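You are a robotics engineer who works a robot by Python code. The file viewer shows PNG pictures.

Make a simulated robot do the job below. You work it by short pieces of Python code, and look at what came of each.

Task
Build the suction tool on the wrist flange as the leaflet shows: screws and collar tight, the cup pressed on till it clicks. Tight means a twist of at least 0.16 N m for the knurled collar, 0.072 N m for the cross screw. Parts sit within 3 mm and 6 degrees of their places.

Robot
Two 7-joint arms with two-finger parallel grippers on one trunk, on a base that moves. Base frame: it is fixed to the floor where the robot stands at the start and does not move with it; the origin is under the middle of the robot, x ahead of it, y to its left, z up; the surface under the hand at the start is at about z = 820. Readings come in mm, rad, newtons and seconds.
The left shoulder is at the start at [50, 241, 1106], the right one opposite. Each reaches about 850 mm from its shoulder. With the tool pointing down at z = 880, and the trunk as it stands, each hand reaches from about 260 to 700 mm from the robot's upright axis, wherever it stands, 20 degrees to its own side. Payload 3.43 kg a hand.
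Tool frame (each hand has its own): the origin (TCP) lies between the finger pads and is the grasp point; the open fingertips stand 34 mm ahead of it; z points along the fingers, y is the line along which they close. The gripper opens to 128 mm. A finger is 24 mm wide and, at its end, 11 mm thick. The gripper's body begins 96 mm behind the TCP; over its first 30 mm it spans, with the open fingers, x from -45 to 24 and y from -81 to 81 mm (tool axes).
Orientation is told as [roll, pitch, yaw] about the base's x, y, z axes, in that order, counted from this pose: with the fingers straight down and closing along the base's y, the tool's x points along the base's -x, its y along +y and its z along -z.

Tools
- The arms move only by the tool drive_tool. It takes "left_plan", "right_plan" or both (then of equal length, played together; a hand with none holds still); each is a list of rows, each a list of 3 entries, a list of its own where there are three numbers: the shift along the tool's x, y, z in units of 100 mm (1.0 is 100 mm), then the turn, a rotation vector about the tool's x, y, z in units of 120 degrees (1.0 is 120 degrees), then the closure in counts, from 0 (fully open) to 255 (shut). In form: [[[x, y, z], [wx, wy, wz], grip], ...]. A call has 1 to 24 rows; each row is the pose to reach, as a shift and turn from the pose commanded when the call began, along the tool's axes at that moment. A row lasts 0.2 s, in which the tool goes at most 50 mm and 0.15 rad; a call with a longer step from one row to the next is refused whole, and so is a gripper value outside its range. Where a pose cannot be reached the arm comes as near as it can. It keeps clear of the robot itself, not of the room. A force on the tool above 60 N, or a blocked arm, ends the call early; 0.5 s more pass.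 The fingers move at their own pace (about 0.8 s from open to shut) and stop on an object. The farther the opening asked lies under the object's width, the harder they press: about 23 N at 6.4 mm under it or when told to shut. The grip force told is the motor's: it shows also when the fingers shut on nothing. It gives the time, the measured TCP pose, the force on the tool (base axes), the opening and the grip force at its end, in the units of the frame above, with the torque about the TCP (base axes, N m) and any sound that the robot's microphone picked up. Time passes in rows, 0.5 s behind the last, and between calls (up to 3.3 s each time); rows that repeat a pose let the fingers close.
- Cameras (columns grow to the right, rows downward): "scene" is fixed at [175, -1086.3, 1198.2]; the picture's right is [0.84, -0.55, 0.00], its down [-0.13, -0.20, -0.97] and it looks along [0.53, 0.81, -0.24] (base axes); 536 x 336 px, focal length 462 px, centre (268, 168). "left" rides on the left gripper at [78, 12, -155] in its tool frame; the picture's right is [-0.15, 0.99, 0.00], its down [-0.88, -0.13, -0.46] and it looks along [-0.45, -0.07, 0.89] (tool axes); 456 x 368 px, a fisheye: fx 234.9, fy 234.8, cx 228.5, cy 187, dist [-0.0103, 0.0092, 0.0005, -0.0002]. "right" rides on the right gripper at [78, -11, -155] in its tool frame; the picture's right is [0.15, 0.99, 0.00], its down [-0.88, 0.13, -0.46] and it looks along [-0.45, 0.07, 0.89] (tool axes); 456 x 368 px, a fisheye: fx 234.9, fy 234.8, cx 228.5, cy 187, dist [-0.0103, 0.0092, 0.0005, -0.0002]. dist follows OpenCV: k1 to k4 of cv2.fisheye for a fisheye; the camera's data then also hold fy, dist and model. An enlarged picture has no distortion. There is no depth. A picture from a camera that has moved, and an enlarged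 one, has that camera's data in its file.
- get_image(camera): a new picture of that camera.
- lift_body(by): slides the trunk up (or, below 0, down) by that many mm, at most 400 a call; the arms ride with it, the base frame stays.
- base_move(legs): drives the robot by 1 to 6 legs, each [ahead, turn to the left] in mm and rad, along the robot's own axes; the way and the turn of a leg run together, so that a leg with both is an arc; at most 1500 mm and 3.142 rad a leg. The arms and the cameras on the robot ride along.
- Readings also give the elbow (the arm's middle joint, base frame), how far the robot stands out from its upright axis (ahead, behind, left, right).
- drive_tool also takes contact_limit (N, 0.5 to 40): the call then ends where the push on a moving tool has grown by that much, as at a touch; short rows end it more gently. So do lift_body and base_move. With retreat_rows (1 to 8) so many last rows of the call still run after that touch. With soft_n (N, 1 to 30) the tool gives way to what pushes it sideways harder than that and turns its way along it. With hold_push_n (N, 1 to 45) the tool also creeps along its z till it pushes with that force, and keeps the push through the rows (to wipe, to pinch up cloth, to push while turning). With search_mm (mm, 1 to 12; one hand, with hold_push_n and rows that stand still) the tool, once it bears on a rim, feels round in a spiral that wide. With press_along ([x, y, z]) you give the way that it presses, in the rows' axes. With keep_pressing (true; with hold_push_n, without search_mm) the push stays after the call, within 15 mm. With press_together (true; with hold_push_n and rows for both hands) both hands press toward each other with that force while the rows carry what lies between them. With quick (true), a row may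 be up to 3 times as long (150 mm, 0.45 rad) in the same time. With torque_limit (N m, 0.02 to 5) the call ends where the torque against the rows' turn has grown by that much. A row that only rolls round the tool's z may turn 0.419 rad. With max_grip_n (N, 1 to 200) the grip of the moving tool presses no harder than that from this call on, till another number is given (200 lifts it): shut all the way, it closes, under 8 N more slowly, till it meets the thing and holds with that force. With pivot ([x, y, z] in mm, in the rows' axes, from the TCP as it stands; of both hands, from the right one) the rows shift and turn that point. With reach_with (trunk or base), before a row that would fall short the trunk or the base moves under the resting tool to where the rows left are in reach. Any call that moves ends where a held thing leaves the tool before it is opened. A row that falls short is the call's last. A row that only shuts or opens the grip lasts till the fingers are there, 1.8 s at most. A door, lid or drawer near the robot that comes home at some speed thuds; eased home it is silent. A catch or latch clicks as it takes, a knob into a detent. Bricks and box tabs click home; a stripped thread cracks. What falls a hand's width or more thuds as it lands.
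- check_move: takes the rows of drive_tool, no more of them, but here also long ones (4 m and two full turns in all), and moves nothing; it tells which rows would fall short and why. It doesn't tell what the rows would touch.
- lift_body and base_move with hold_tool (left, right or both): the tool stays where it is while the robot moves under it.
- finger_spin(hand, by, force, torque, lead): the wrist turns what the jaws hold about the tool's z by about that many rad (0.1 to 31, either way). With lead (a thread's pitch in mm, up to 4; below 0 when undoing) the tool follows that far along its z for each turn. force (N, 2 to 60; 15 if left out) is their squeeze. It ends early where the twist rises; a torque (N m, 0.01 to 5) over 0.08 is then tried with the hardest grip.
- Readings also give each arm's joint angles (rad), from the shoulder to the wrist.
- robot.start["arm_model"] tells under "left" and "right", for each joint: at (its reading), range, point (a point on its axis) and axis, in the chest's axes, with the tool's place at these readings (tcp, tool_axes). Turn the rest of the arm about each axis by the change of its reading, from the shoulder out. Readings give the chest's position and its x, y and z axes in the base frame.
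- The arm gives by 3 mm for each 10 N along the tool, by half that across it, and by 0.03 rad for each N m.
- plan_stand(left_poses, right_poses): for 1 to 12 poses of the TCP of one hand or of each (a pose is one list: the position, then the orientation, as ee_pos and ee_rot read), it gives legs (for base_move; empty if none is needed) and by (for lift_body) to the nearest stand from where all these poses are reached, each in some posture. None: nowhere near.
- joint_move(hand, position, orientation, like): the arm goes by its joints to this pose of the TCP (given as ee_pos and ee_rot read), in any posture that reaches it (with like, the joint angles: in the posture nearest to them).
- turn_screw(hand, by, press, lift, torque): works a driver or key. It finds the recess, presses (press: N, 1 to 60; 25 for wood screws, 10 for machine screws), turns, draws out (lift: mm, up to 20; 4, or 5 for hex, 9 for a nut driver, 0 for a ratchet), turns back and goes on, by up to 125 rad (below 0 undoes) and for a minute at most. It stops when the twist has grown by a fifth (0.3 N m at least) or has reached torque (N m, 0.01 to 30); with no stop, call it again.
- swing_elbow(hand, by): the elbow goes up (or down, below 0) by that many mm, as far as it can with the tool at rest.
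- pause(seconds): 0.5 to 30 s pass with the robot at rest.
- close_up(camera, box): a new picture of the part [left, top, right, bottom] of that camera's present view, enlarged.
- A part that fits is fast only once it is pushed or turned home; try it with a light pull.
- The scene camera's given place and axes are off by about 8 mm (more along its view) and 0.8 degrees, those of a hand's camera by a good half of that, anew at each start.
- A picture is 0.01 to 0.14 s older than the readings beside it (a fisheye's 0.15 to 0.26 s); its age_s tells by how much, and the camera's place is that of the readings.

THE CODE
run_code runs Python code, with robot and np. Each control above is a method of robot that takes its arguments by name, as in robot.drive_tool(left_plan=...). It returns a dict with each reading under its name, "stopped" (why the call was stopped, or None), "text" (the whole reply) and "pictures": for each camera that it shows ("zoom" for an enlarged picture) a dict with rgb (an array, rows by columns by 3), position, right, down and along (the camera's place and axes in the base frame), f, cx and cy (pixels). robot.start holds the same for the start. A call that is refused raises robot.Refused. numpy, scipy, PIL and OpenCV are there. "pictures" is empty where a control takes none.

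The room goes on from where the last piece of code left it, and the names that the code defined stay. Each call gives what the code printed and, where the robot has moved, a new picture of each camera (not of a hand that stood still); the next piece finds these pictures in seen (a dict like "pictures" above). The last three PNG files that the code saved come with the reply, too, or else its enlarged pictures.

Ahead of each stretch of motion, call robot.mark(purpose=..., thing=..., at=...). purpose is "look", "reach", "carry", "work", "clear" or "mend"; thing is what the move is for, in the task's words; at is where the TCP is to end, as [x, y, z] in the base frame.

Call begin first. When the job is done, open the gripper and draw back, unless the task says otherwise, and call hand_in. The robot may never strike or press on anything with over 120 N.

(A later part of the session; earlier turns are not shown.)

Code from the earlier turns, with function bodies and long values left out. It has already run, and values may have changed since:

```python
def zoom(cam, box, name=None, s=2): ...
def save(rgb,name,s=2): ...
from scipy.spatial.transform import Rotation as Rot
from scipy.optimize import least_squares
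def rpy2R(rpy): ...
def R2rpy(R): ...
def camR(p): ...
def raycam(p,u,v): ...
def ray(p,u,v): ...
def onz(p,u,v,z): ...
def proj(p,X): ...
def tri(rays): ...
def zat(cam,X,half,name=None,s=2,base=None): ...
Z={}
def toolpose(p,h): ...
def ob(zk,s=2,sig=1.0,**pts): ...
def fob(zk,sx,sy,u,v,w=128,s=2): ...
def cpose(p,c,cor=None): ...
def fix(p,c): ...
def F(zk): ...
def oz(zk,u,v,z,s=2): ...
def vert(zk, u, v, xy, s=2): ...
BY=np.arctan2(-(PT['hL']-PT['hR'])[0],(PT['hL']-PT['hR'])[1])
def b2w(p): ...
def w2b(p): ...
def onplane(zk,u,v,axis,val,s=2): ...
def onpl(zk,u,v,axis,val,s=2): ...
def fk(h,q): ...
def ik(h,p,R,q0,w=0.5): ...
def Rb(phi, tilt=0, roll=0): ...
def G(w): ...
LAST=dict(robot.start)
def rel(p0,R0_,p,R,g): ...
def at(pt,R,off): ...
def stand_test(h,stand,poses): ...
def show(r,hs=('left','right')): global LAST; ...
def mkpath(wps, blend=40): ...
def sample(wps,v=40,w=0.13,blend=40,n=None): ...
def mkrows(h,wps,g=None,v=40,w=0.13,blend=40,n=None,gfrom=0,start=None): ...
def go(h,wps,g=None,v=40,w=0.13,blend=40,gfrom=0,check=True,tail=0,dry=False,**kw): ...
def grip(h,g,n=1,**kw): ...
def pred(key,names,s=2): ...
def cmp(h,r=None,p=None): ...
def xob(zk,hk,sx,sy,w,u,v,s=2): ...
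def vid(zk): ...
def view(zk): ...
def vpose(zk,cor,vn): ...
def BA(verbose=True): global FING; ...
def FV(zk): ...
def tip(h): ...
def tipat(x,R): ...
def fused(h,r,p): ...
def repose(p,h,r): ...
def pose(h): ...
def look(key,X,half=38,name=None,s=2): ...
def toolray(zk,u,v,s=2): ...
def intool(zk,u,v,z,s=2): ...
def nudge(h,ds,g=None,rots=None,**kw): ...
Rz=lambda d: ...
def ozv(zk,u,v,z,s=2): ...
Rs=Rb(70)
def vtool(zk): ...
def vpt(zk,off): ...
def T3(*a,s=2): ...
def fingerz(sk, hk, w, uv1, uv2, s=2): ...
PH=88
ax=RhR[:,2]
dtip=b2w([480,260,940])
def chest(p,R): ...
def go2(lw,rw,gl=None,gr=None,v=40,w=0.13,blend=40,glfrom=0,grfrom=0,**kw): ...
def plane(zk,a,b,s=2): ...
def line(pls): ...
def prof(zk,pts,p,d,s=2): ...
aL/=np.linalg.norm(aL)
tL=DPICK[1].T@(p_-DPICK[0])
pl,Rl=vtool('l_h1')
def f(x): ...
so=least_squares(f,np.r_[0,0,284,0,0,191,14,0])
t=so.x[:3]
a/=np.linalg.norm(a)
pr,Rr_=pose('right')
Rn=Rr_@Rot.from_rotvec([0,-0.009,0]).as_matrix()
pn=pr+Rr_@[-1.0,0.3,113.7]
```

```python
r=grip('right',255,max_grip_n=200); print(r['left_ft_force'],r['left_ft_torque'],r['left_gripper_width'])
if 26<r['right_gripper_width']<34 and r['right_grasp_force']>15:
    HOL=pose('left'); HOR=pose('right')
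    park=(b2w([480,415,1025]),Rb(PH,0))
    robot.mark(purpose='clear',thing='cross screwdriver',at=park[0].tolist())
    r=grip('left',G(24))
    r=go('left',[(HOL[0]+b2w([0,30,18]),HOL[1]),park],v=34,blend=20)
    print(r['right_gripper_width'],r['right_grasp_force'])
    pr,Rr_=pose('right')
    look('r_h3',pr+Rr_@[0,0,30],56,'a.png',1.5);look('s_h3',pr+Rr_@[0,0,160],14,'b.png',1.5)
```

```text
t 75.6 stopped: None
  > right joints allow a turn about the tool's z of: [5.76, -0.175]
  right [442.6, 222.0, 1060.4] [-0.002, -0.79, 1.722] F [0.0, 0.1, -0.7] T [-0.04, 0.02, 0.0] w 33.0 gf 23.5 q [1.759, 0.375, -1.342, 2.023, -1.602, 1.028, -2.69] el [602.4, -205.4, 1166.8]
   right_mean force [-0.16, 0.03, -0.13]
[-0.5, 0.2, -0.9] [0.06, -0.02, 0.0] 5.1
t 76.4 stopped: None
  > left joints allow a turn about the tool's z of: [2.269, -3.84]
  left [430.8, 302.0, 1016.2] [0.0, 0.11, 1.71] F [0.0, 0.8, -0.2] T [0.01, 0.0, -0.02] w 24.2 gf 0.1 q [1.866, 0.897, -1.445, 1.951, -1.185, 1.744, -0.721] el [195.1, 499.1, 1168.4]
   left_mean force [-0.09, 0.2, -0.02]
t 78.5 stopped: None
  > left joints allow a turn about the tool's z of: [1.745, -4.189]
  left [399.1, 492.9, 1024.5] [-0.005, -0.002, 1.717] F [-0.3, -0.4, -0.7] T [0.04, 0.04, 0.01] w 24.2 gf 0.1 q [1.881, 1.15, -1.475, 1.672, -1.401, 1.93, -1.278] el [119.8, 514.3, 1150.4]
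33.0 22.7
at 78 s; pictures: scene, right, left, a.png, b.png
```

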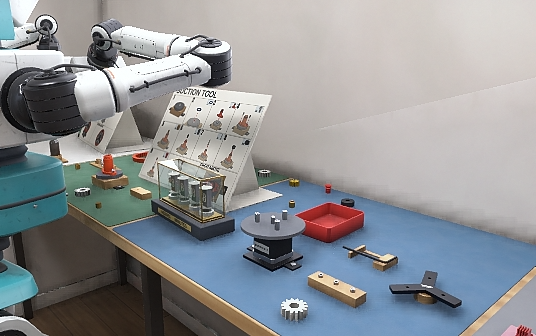

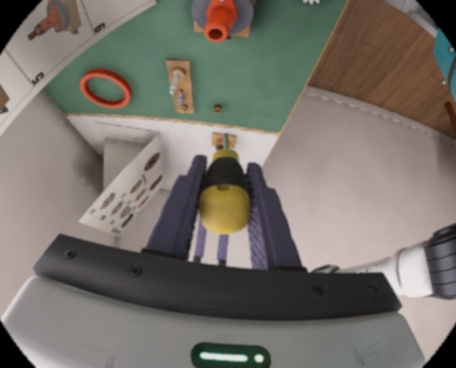

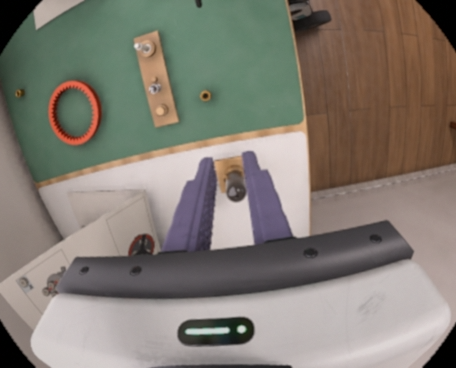

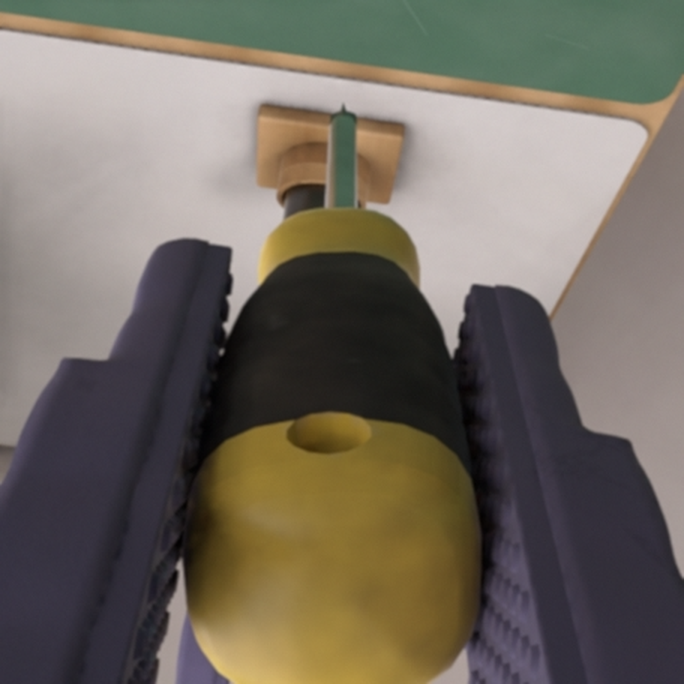

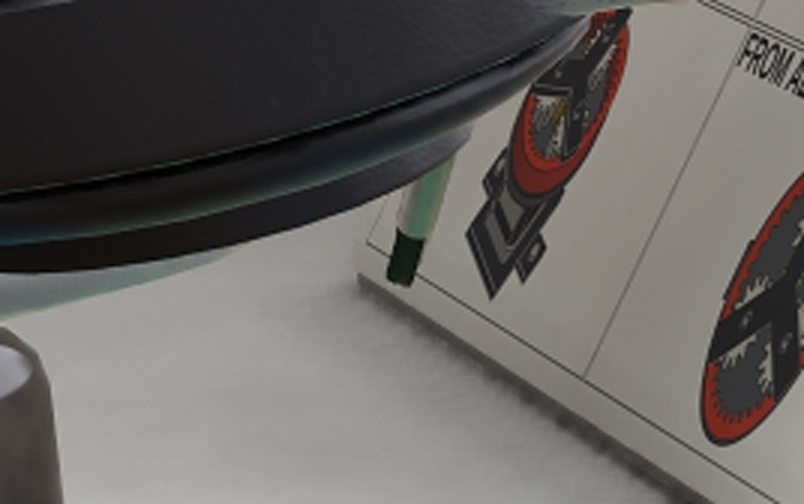

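```python
tR=intool('r_h3',343,104,169,1.5); print(tR)
robot.mark(purpose='carry',thing='cross screwdriver',at=at([480.2,185.5,874],Rs,tR)[0].tolist())
r=go('right',[at(b2w([492,130,940]),Rb(76,12),tR),at([481,180,925],Rs,tR),at([480.2,185.0,876],Rs,tR)],v=28,w=0.11,blend=25)
if r:
    look('r_u1',[480,185.5,872],28,'a.png');look('s_u1',[480,185.5,878],14,'b.png')
```

```text
[  1.37  -1.86 169.  ]
t 81.3 stopped: None
  > right joints allow a turn about the tool's z of: [5.585, -0.349]
  right [478.7, 187.1, 1044.5] [0.003, -0.003, 1.399] F [-0.3, 1.0, -0.8] T [0.01, -0.01, 0.01] w 33.0 gf 23.1 q [1.988, -0.002, -1.497, 1.407, -1.166, 1.7, -2.677] el [549.0, -99.9, 1231.7]
at 81 s; pictures: scene, right, a.png, b.png
```

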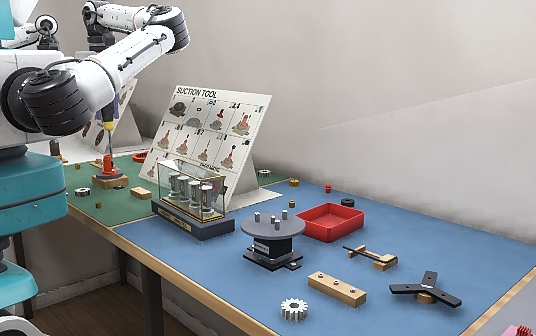

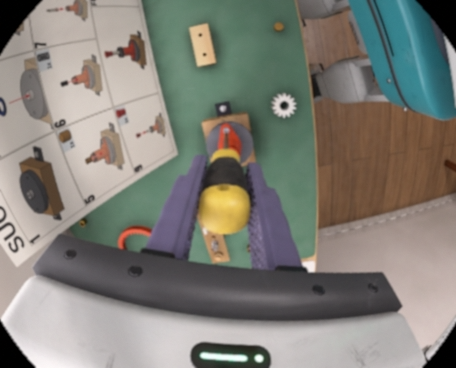

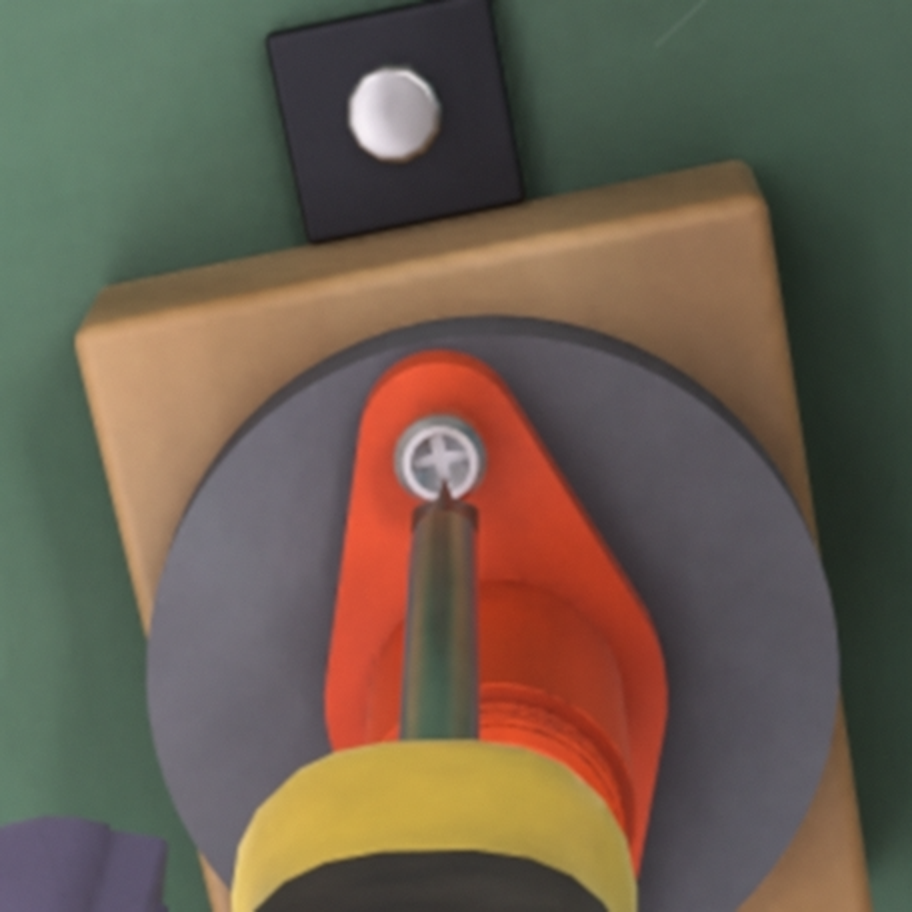

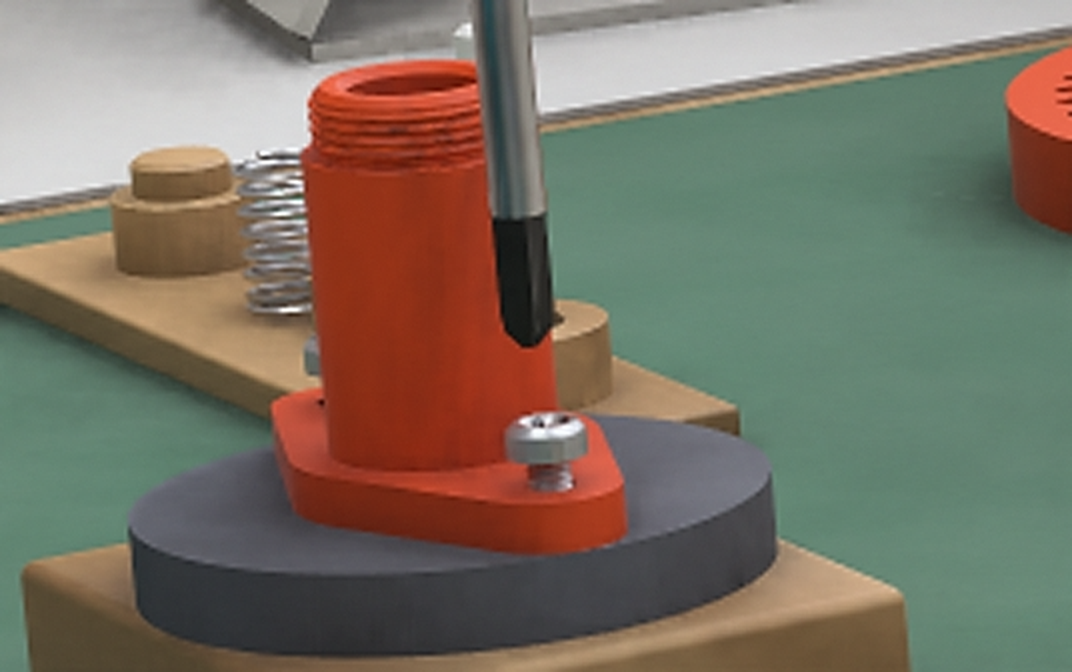

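```python
tp_=T3(('s_u1',531,346),('r_u1',445.3,505)); hd_=T3(('s_u1',546,421),('r_u1',440.5,463.5)); print(tp_,hd_,hd_-tp_)
p,R=vtool('r_u1'); tR=R.T@(tp_-p); print(tR)
print(vert('s_u1',502,10,tp_),vert('s_u1',520,215,tp_),vert('s_u1',531,346,tp_))
```

```text
[480.09 187.98 876.18] [480.6  186.18 867.49] [ 0.51 -1.8  -8.69]
[ -0.54  -1.21 167.75]
[ -0.04 916.21] [ -0.13 891.89] [ -0.24 876.22]
at 81 s; pictures: none, as the robot has not moved
```

```python
robot.mark(purpose='work',thing='first cross screw',at=[479,185,1030])
r=nudge('right',[[0.5,-1.6,-2],[0.5,-1.6,-3.5]])
r=show(robot.turn_screw(hand='right',by=45,press=10,lift=4,torque=0.14),('right',))
look('r_u2',[480,185.5,866],28,'a.png',1.5);look('s_u2',[480,185.5,878],14,'b.png')
```

```text
t 82.1 stopped: None
  > right joints allow a turn about the tool's z of: [5.585, -0.349]
  right [479.4, 185.6, 1041.7] [0.005, -0.003, 1.399] F [-0.8, -0.1, -1.5] T [-0.01, 0.04, 0.0] w 33.0 gf 22.9 q [1.983, 0.005, -1.499, 1.419, -1.169, 1.695, -2.674] el [549.4, -103.0, 1230.8]
t 140.2 stopped: None
  > turned: 10.35
  right [480.1, 183.7, 1034.8] [0.005, -0.003, 2.118] F [0.5, 0.3, -0.8] T [0.0, 0.01, -0.02] w 33.0 gf 22.9 q [2.353, -0.056, -1.967, 1.429, -0.707, 1.363, 2.66] el [486.4, -114.7, 1318.5]
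at 140 s; pictures: scene, right, a.png, b.png
```

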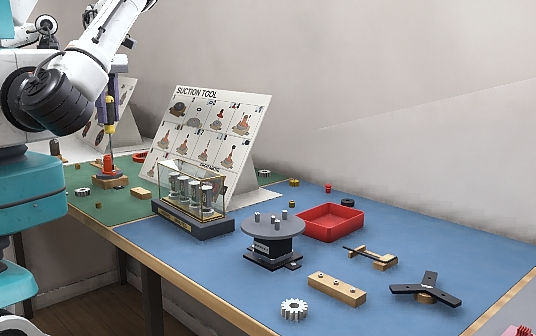

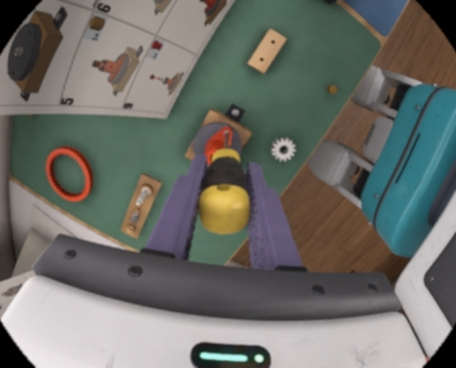

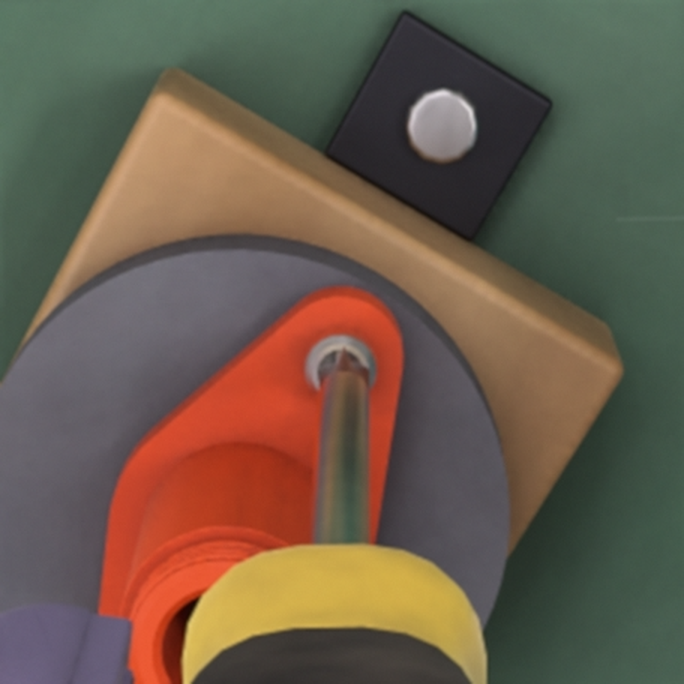

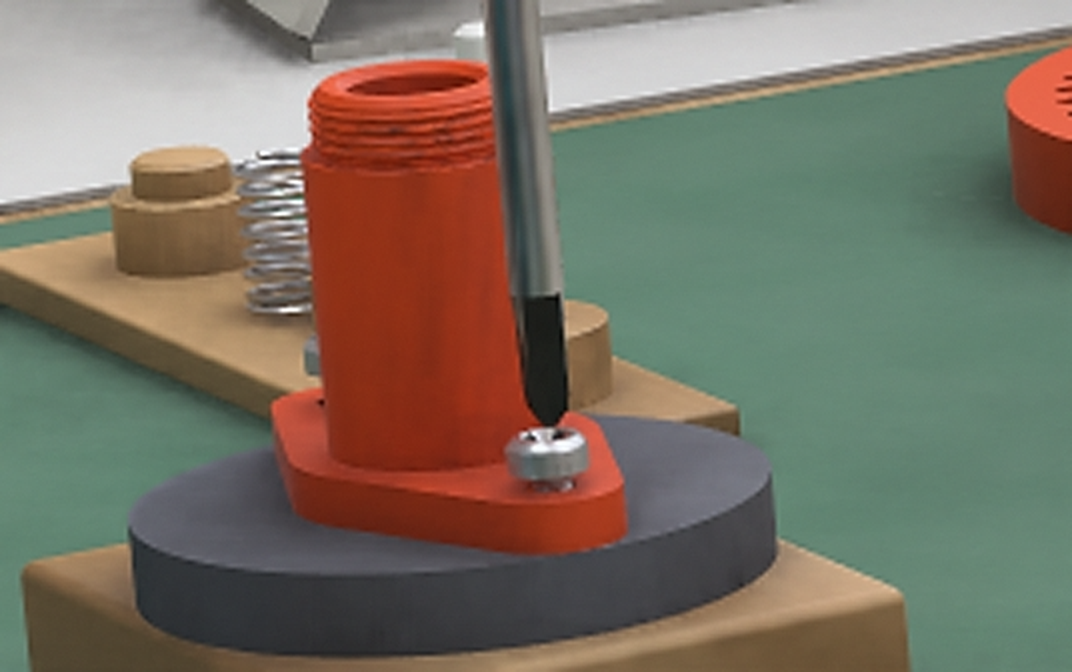

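```python
r=show(robot.turn_screw(hand='right',by=30,press=10,lift=4,torque=0.14),('right',))
look('r_u3',[480,185.5,866],28,'a.png',1.5);look('s_u3',[480,185.5,878],14,'b.png')
```

```text
t 187.4 stopped: the twist has grown
  > turned: 18.309
  > stopped: the twist has grown
  right [479.7, 185.1, 1028.6] [0.001, -0.004, 2.831] F [-0.3, 0.1, 1.2] T [0.04, -0.04, 0.0] w 33.0 gf 22.6 q [2.243, -0.023, -1.848, 1.44, -0.853, 1.426, 2.035] el [510.3, -113.8, 1294.9]
at 187 s; pictures: scene, right, a.png, b.png
```

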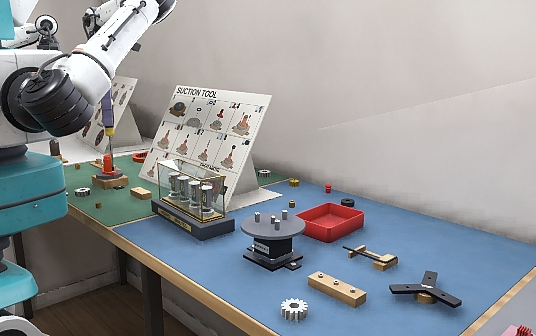

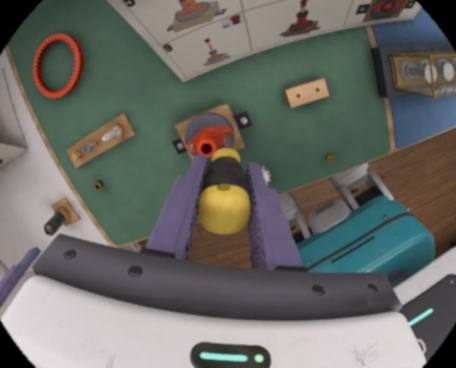

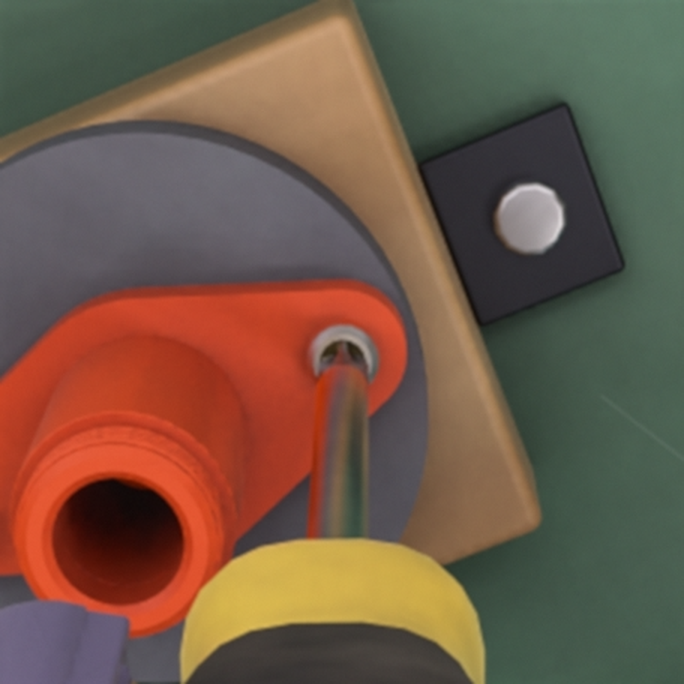

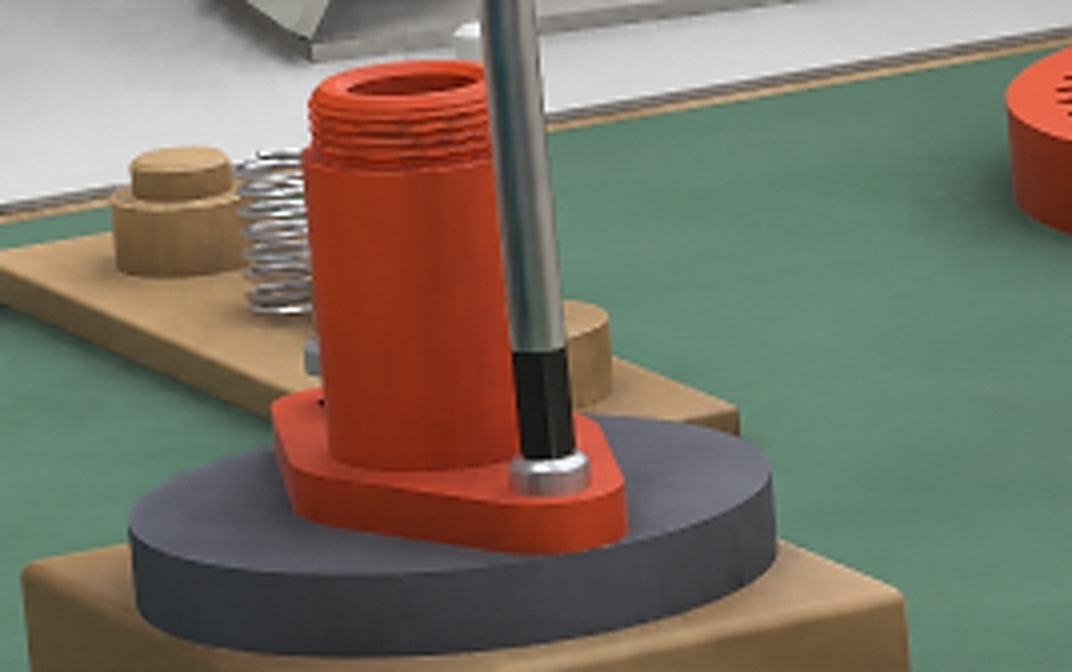

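```python
p0,Rc=pose('right'); t0=p0+Rc@tR; ph0=np.degrees(R2rpy(Rc)[2]-BY); print(t0,ph0,intool('r_u3',344,364,167.8,1.5))
robot.mark(purpose='carry',thing='cross screwdriver',at=[470,238.5,1041])
Ru=Rb(ph0+130)
r=go('right',[at(t0+[0,0,9],Rc,tR),at(t0+[0,-1,60],Rb(ph0+42),tR),at([470,240,922],Rb(ph0+90),tR),at([470.1,238.7,875],Ru,tR)],v=16,w=0.14,blend=12)
if r:
    look('r_v1',[470,238.5,870],28,'a.png');look('s_v1',[470,238.5,878],14,'b.png')
```

```text
[478.17 186.44 861.  ] 151.99498900593773 [  0.01  -0.68 167.8 ]
t 191.6 stopped: None
  > right joints allow a turn about the tool's z of: [2.967, -2.793]
  right [471.0, 240.0, 1041.1] [0.003, -0.001, -1.183] F [-0.5, 0.6, -0.1] T [0.02, -0.01, 0.0] w 33.0 gf 22.9 q [1.995, -0.187, -1.531, 1.15, -1.175, 1.702, -0.173] el [518.1, -53.5, 1230.1]
at 192 s; pictures: scene, right, a.png, b.png
```

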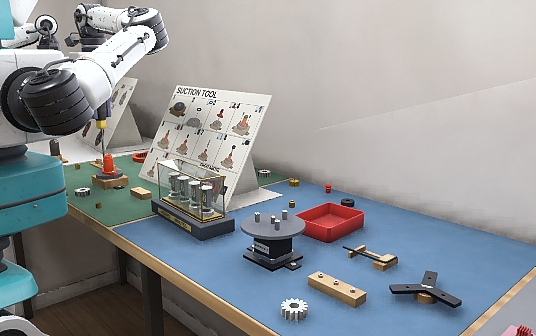

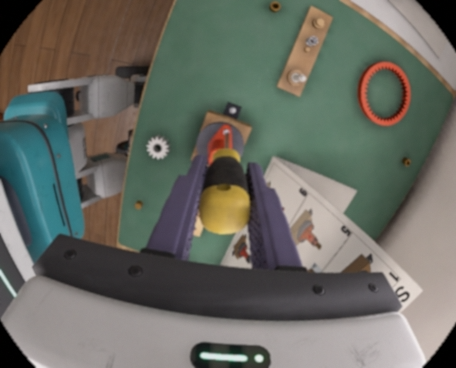

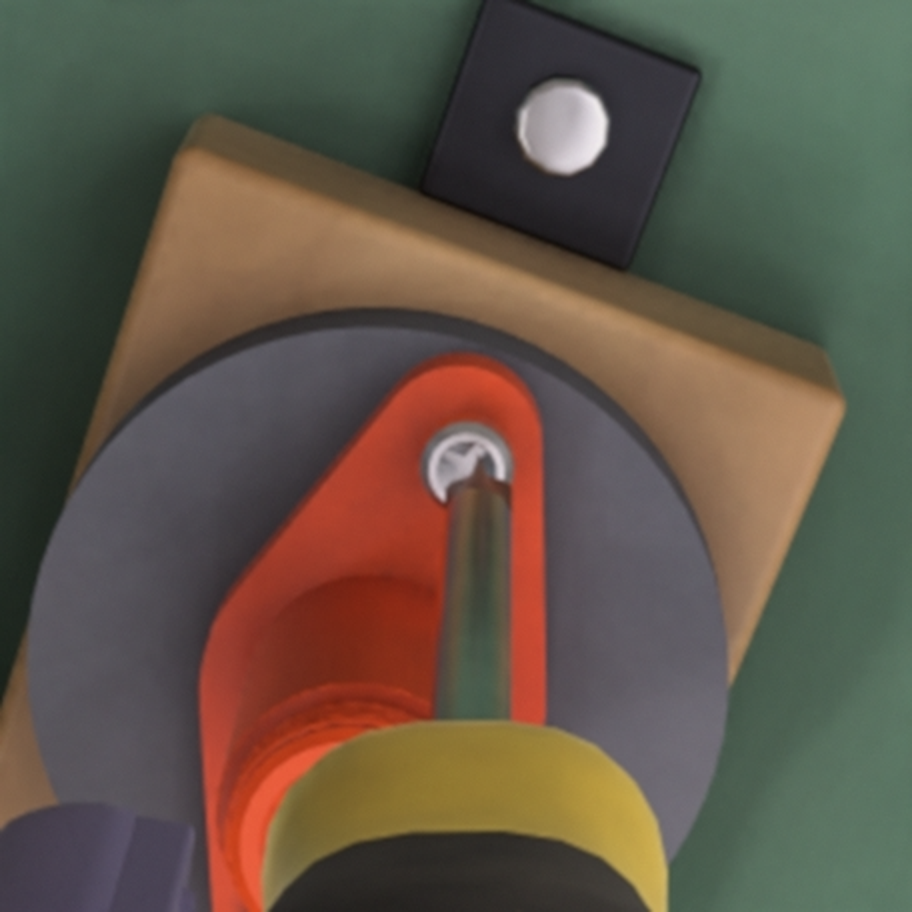

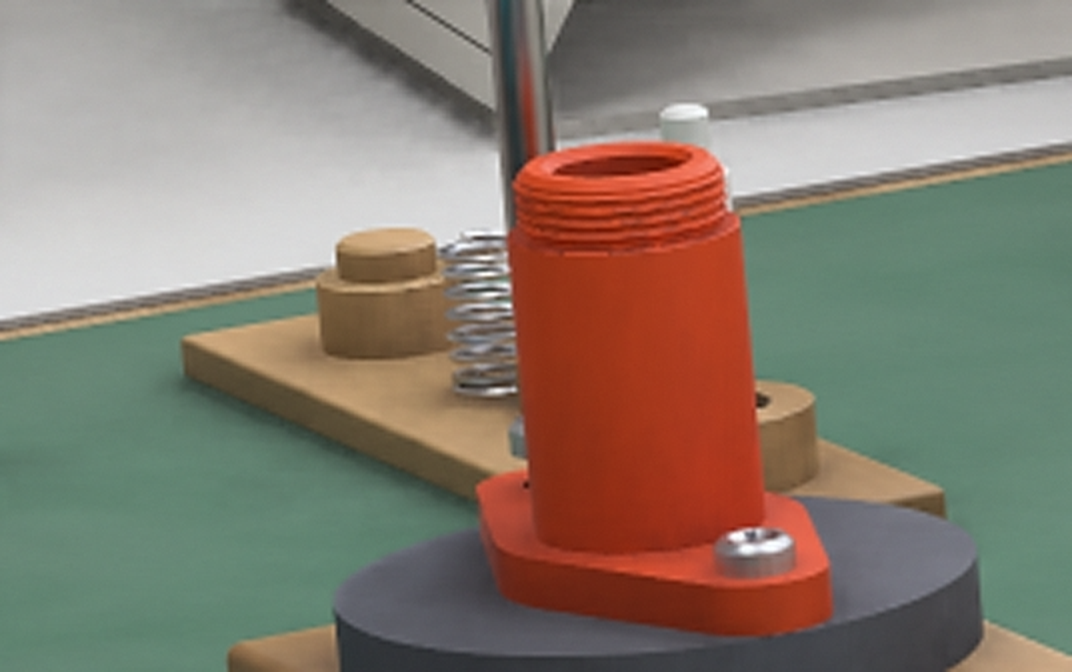

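```python
tR=intool('r_v1',479.5,483,167.8); d=ozv('r_v1',466,470.5,867.6)-vpt('r_v1',tR); print(tR,d)
robot.mark(purpose='work',thing='second cross screw',at=[470,238.5,1029])
r=nudge('right',[[d[0],d[1],-0.7],[d[0],d[1],-1.2]])
r=show(robot.turn_screw(hand='right',by=45,press=10,lift=4,torque=0.14),('right',))
look('r_v2',[470,238.5,866],28,'a.png',1.5);look('s_v2',[470,238.5,878],14,'b.png')
```

```text
[  0.39  -0.72 167.8 ] [-1.   -0.95 -5.96]
t 192.4 stopped: None
  > right joints allow a turn about the tool's z of: [2.967, -2.793]
  right [470.3, 239.5, 1040.9] [0.003, -0.001, -1.186] F [0.4, 0.3, -1.3] T [-0.01, -0.01, 0.04] w 33.0 gf 23.1 q [1.995, -0.187, -1.531, 1.157, -1.173, 1.698, -0.164] el [518.1, -53.5, 1230.1]
t 249.5 stopped: None
  > turned: 14.451
  right [469.7, 237.9, 1035.9] [0.001, -0.002, 2.705] F [-0.6, -0.2, -0.7] T [-0.01, -0.01, 0.0] w 32.8 gf 23.5 q [2.143, -0.192, -1.745, 1.168, -0.941, 1.552, 2.154] el [499.5, -56.9, 1266.9]
at 250 s; pictures: scene, right, a.png, b.png
```

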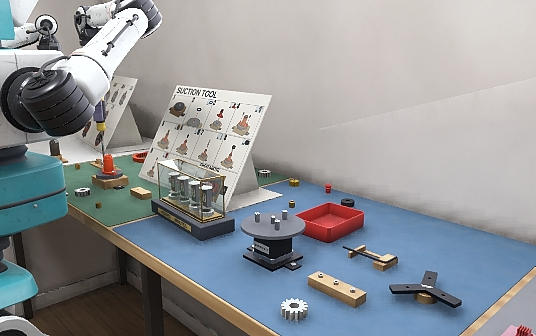

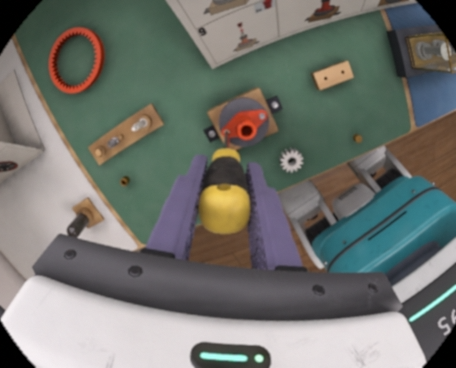

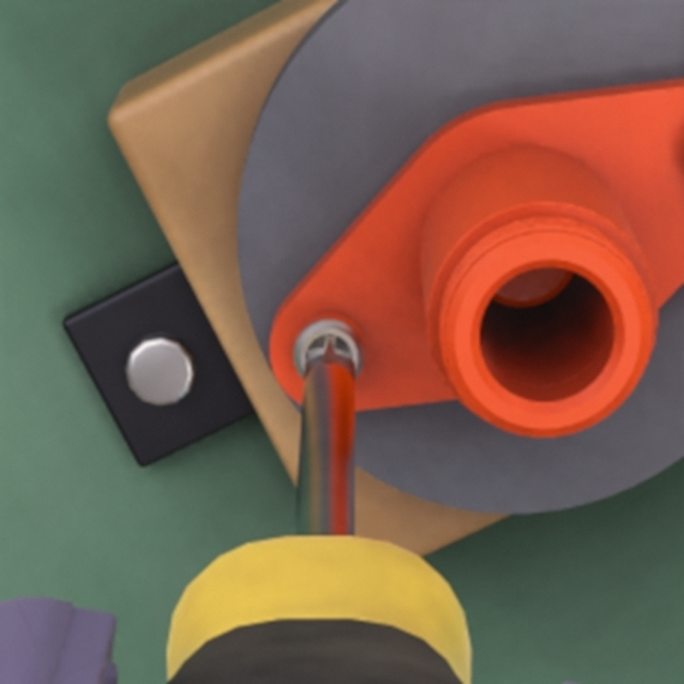

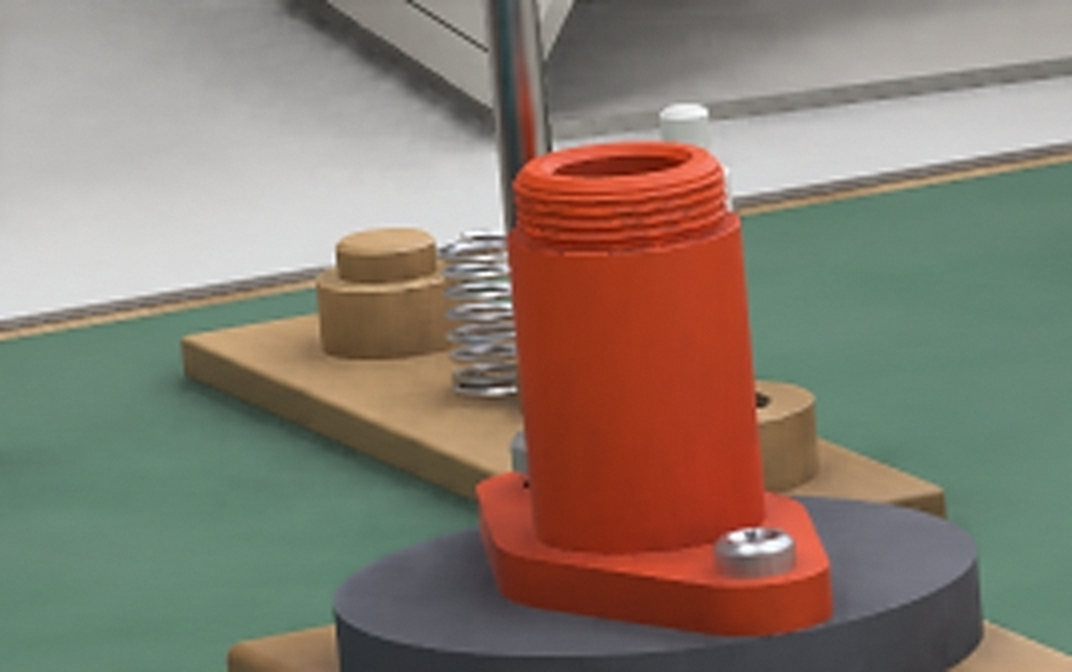

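```python
r=show(robot.turn_screw(hand='right',by=30,press=10,lift=4,torque=0.14),('right',))
look('r_v3',[470,238.5,866],28,'a.png',1.5);look('s_v3',[470,238.5,878],14,'b.png')
```

```text
t 296.0 stopped: None
  > turned: 15.917
  right [470.5, 238.3, 1033.5] [0.006, -0.004, 3.051] F [0.4, -0.4, -0.7] T [-0.02, 0.01, 0.0] w 32.8 gf 23.3 q [2.082, -0.185, -1.665, 1.173, -1.033, 1.602, 1.845] el [508.1, -59.7, 1251.2]
at 296 s; pictures: scene, right, a.png, b.png
```

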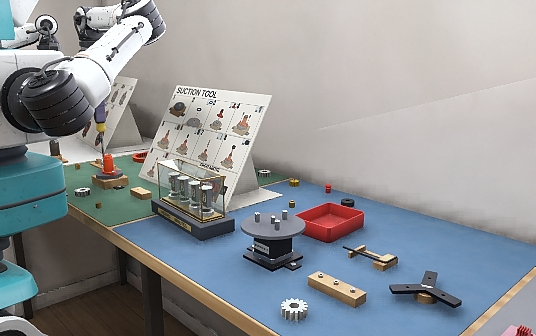

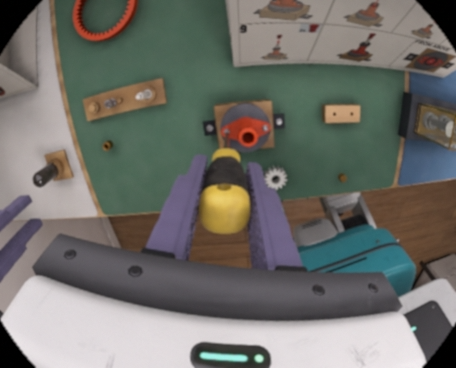

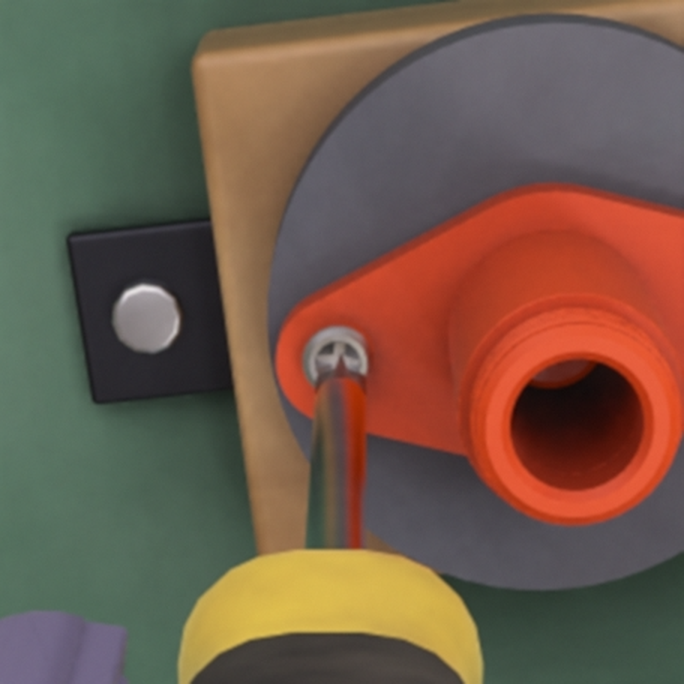

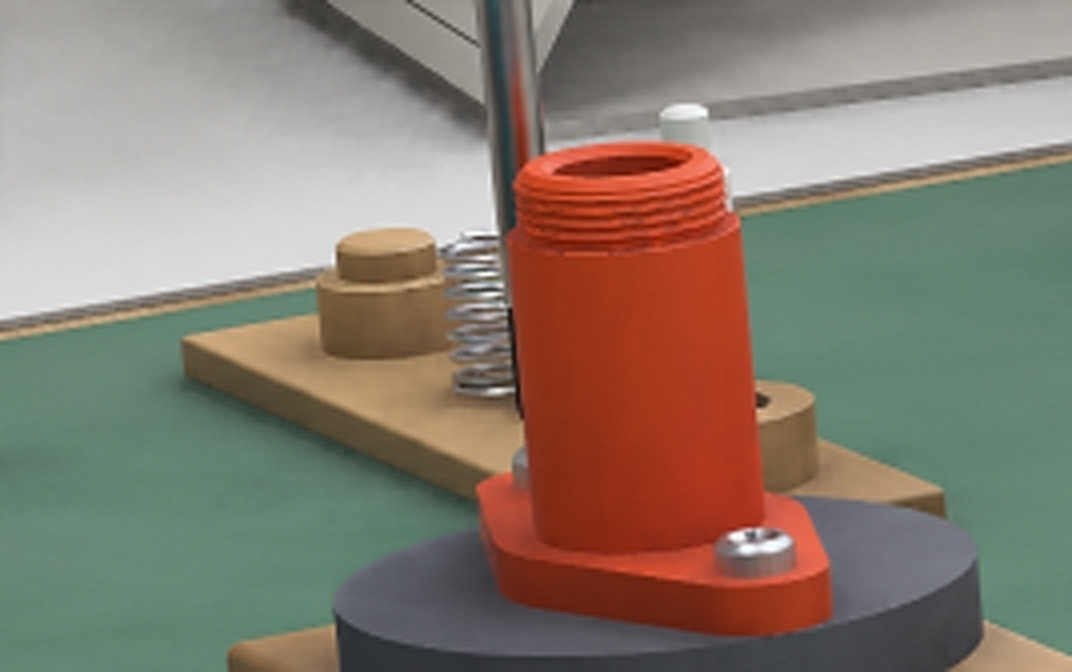

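```python
r=show(robot.turn_screw(hand='right',by=8,press=10,lift=4,torque=0.14),('right',))
look('r_v4',[470,238.5,866],28,'a.png',1.5);look('s_v4',[470,238.5,878],14,'b.png')
```

```text
t 305.5 stopped: the twist has grown
  > turned: 1.728
  > stopped: the twist has grown
  right [471.0, 240.1, 1028.0] [0.0, -0.01, -2.096] F [0.3, 0.2, -0.2] T [-0.02, -0.03, -0.03] w 32.8 gf 22.9 q [2.016, -0.183, -1.6, 1.171, -1.121, 1.646, 0.731] el [516.4, -55.8, 1233.5]
at 305 s; pictures: scene, right, a.png, b.png
```

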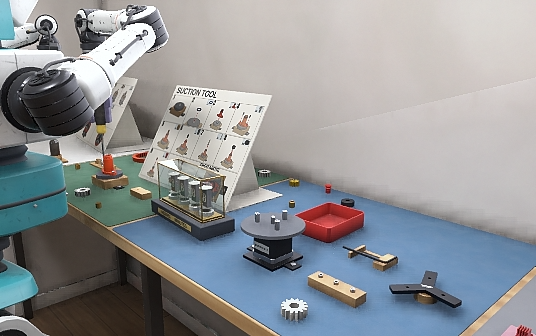

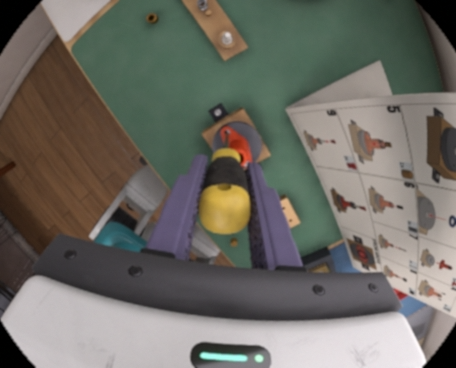

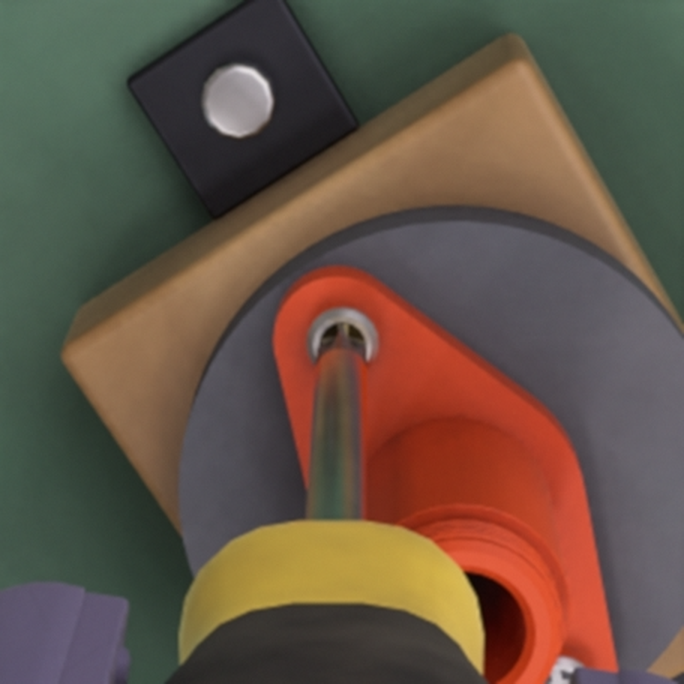

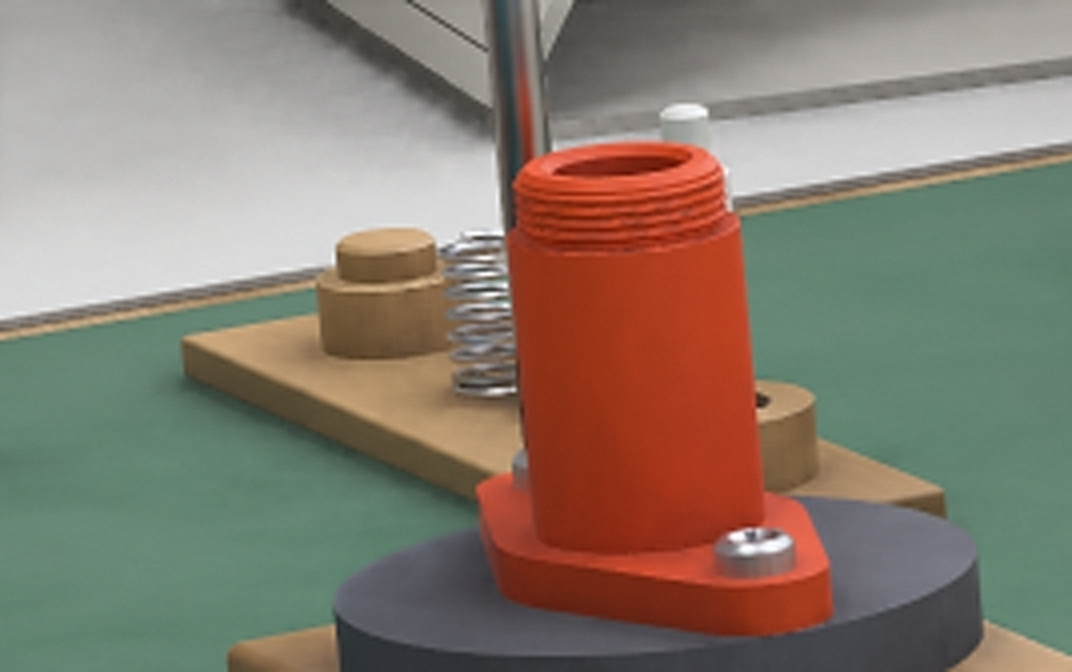

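```python
U=np.radians(120)
rows=[[[0,0,0],[0,0,0],255]]*2+[[[0,0,0],[0,0,0.02*(i+1)/U],255] for i in range(20)]
r=show(robot.drive_tool(right_plan=rows,hold_push_n=10,torque_limit=0.12),('right',))
```

```text
t 308.2 stopped: stopped in row 11 (right hand): the torque grew by the amount asked; the commanded pose is now the measured one
  > right joints allow a turn about the tool's z of: [2.269, -3.84]
  > stopped in row 11 (right hand): the torque grew by the amount asked; the commanded pose is now the measured one
  right [470.6, 240.1, 1028.0] [0.001, -0.007, -2.247] F [0.2, -0.6, 0.4] T [-0.01, -0.04, 0.07] w 32.8 gf 23.4 q [2.026, -0.185, -1.614, 1.173, -1.105, 1.635, 0.88] el [516.6, -57.7, 1236.7]
at 308 s; pictures: scene, right
```

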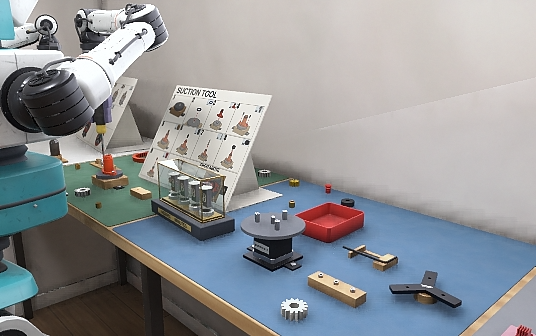

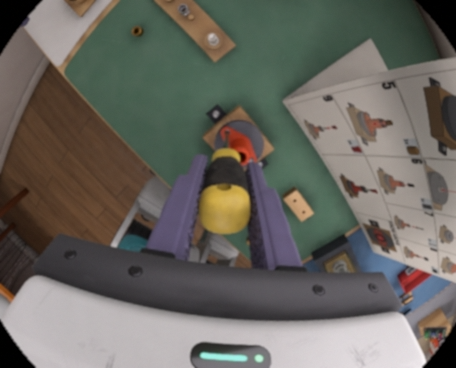

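```python
p0,Rc=pose('right'); t0=p0+Rc@tR; ph0=np.degrees(R2rpy(Rc)[2]-BY); print(t0,ph0)
robot.mark(purpose='carry',thing='cross screwdriver',at=HOR[0].tolist())
r=go('right',[at(t0+[0,0,8],Rb(ph0+4),tR),at(t0+[-3,3,45],Rb(ph0+60),tR),at(t0+[-14,25,75],Rb(ph0+120),tR)],v=16,w=0.145,blend=14)
look('s_v5',[470,238.5,878],14,'c.png',1.5);look('r_v5',[475,212,866],28,'b.png',1.5)
r=go('right',[HOR],v=25,w=0.145)
pr,Rr_=pose('right'); look('r_k1',pr+Rr_@[0,0,30],56,'a.png',1.5); print(pr-HOR[0])
```

```text
[469.31 239.27 860.13] -138.9773466473855
NOT RUN: right hand would fall short: row 12, 13, 14, 15, 16, 17 (row 12: the arm would meet the robot's body; short by 2.0 mm and 0.052 rad; the last pose is in reach with the trunk moved by 100.0 mm; with reach_with the robot looks for a place from which the rows are in reach)
t 312.5 stopped: None
  > right joints allow a turn about the tool's z of: [1.396, -6.283]
  right [444.2, 223.1, 1060.1] [-0.004, -0.788, 1.723] F [1.6, 0.2, -0.7] T [0.0, -0.03, -0.02] w 34.8 gf 22.6 q [2.546, 0.243, -2.131, 2.018, -0.63, 0.302, 3.03] el [486.9, -214.7, 1350.4]
[ 0.84  0.58 -0.22]
at 312 s; pictures: scene, right, c.png, b.png, a.png
```

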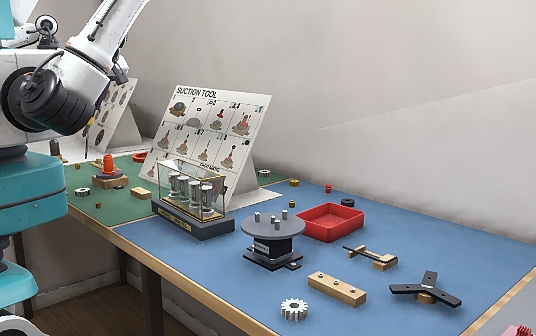

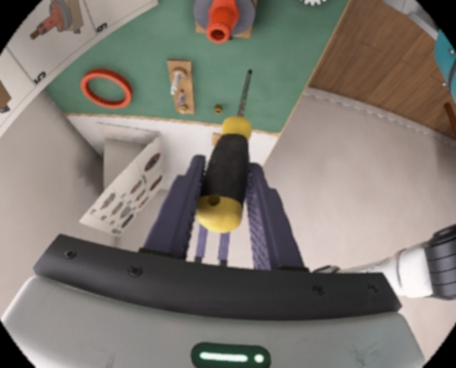

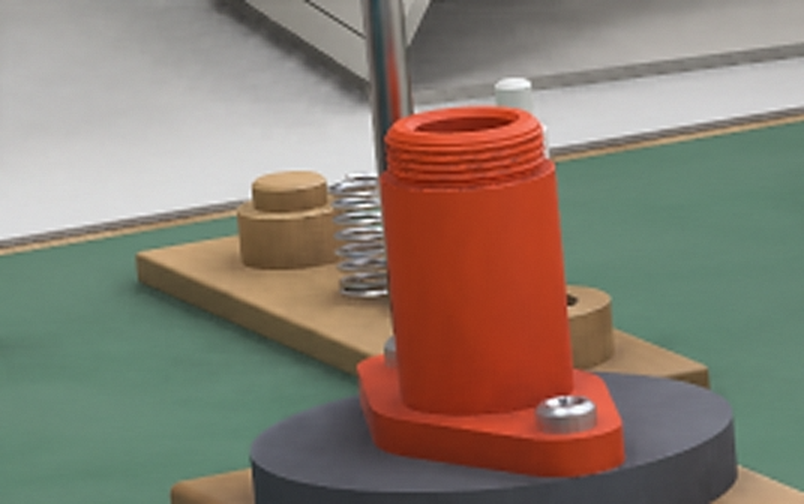

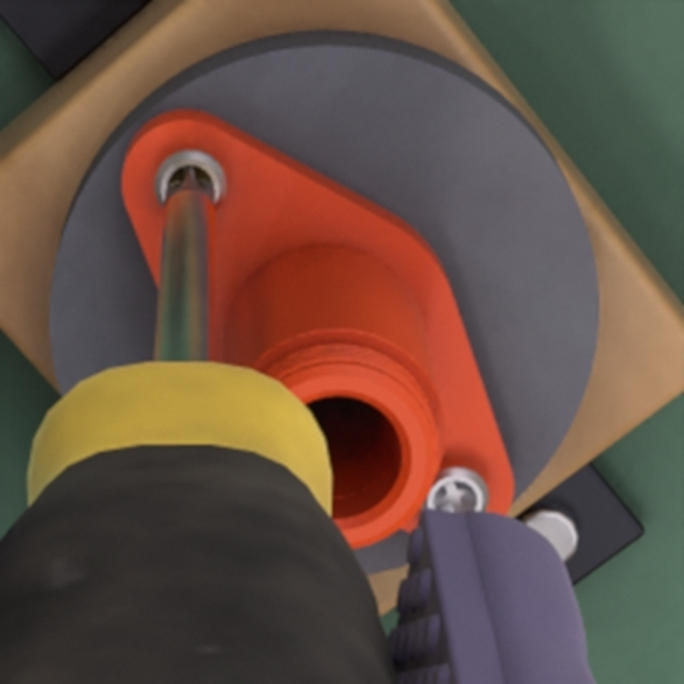

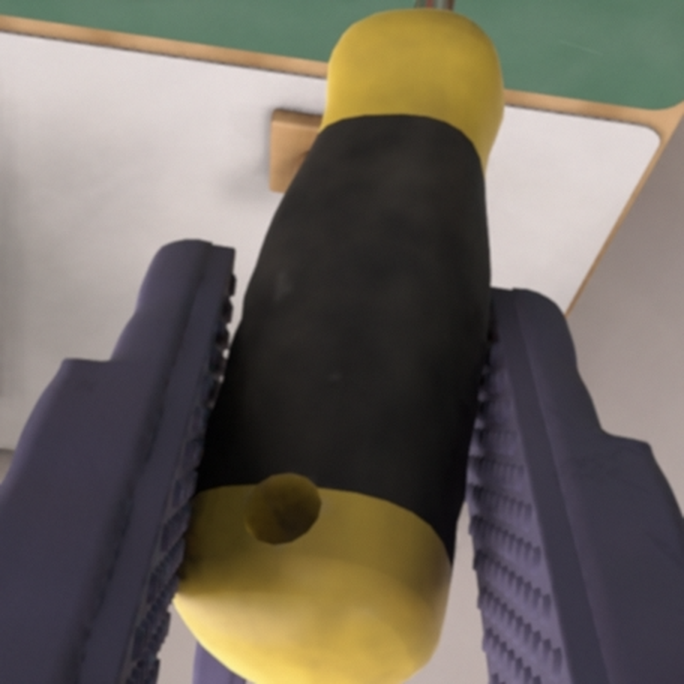

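```python
_go,_go2=go,go2
def go(*a,**k):
    r=_go(*a,**k)
    if r is None and not k.get('dry'): raise RuntimeError('move not run')
    return r
def go2(*a,**k):
    r=_go2(*a,**k)
    if r is None: raise RuntimeError('move not run')
    return r
look('s_k1',[465,260,885],24,'a.png')
Z['r_k1b']=repose(zoom('right',[190,50,290,150],'b.png'),'right',LAST)
Z['r_k1c']=repose(zoom('right',[150,0,270,120],'c.png'),'right',LAST)
```

```text
at 312 s; pictures: a.png, b.png, c.png
```

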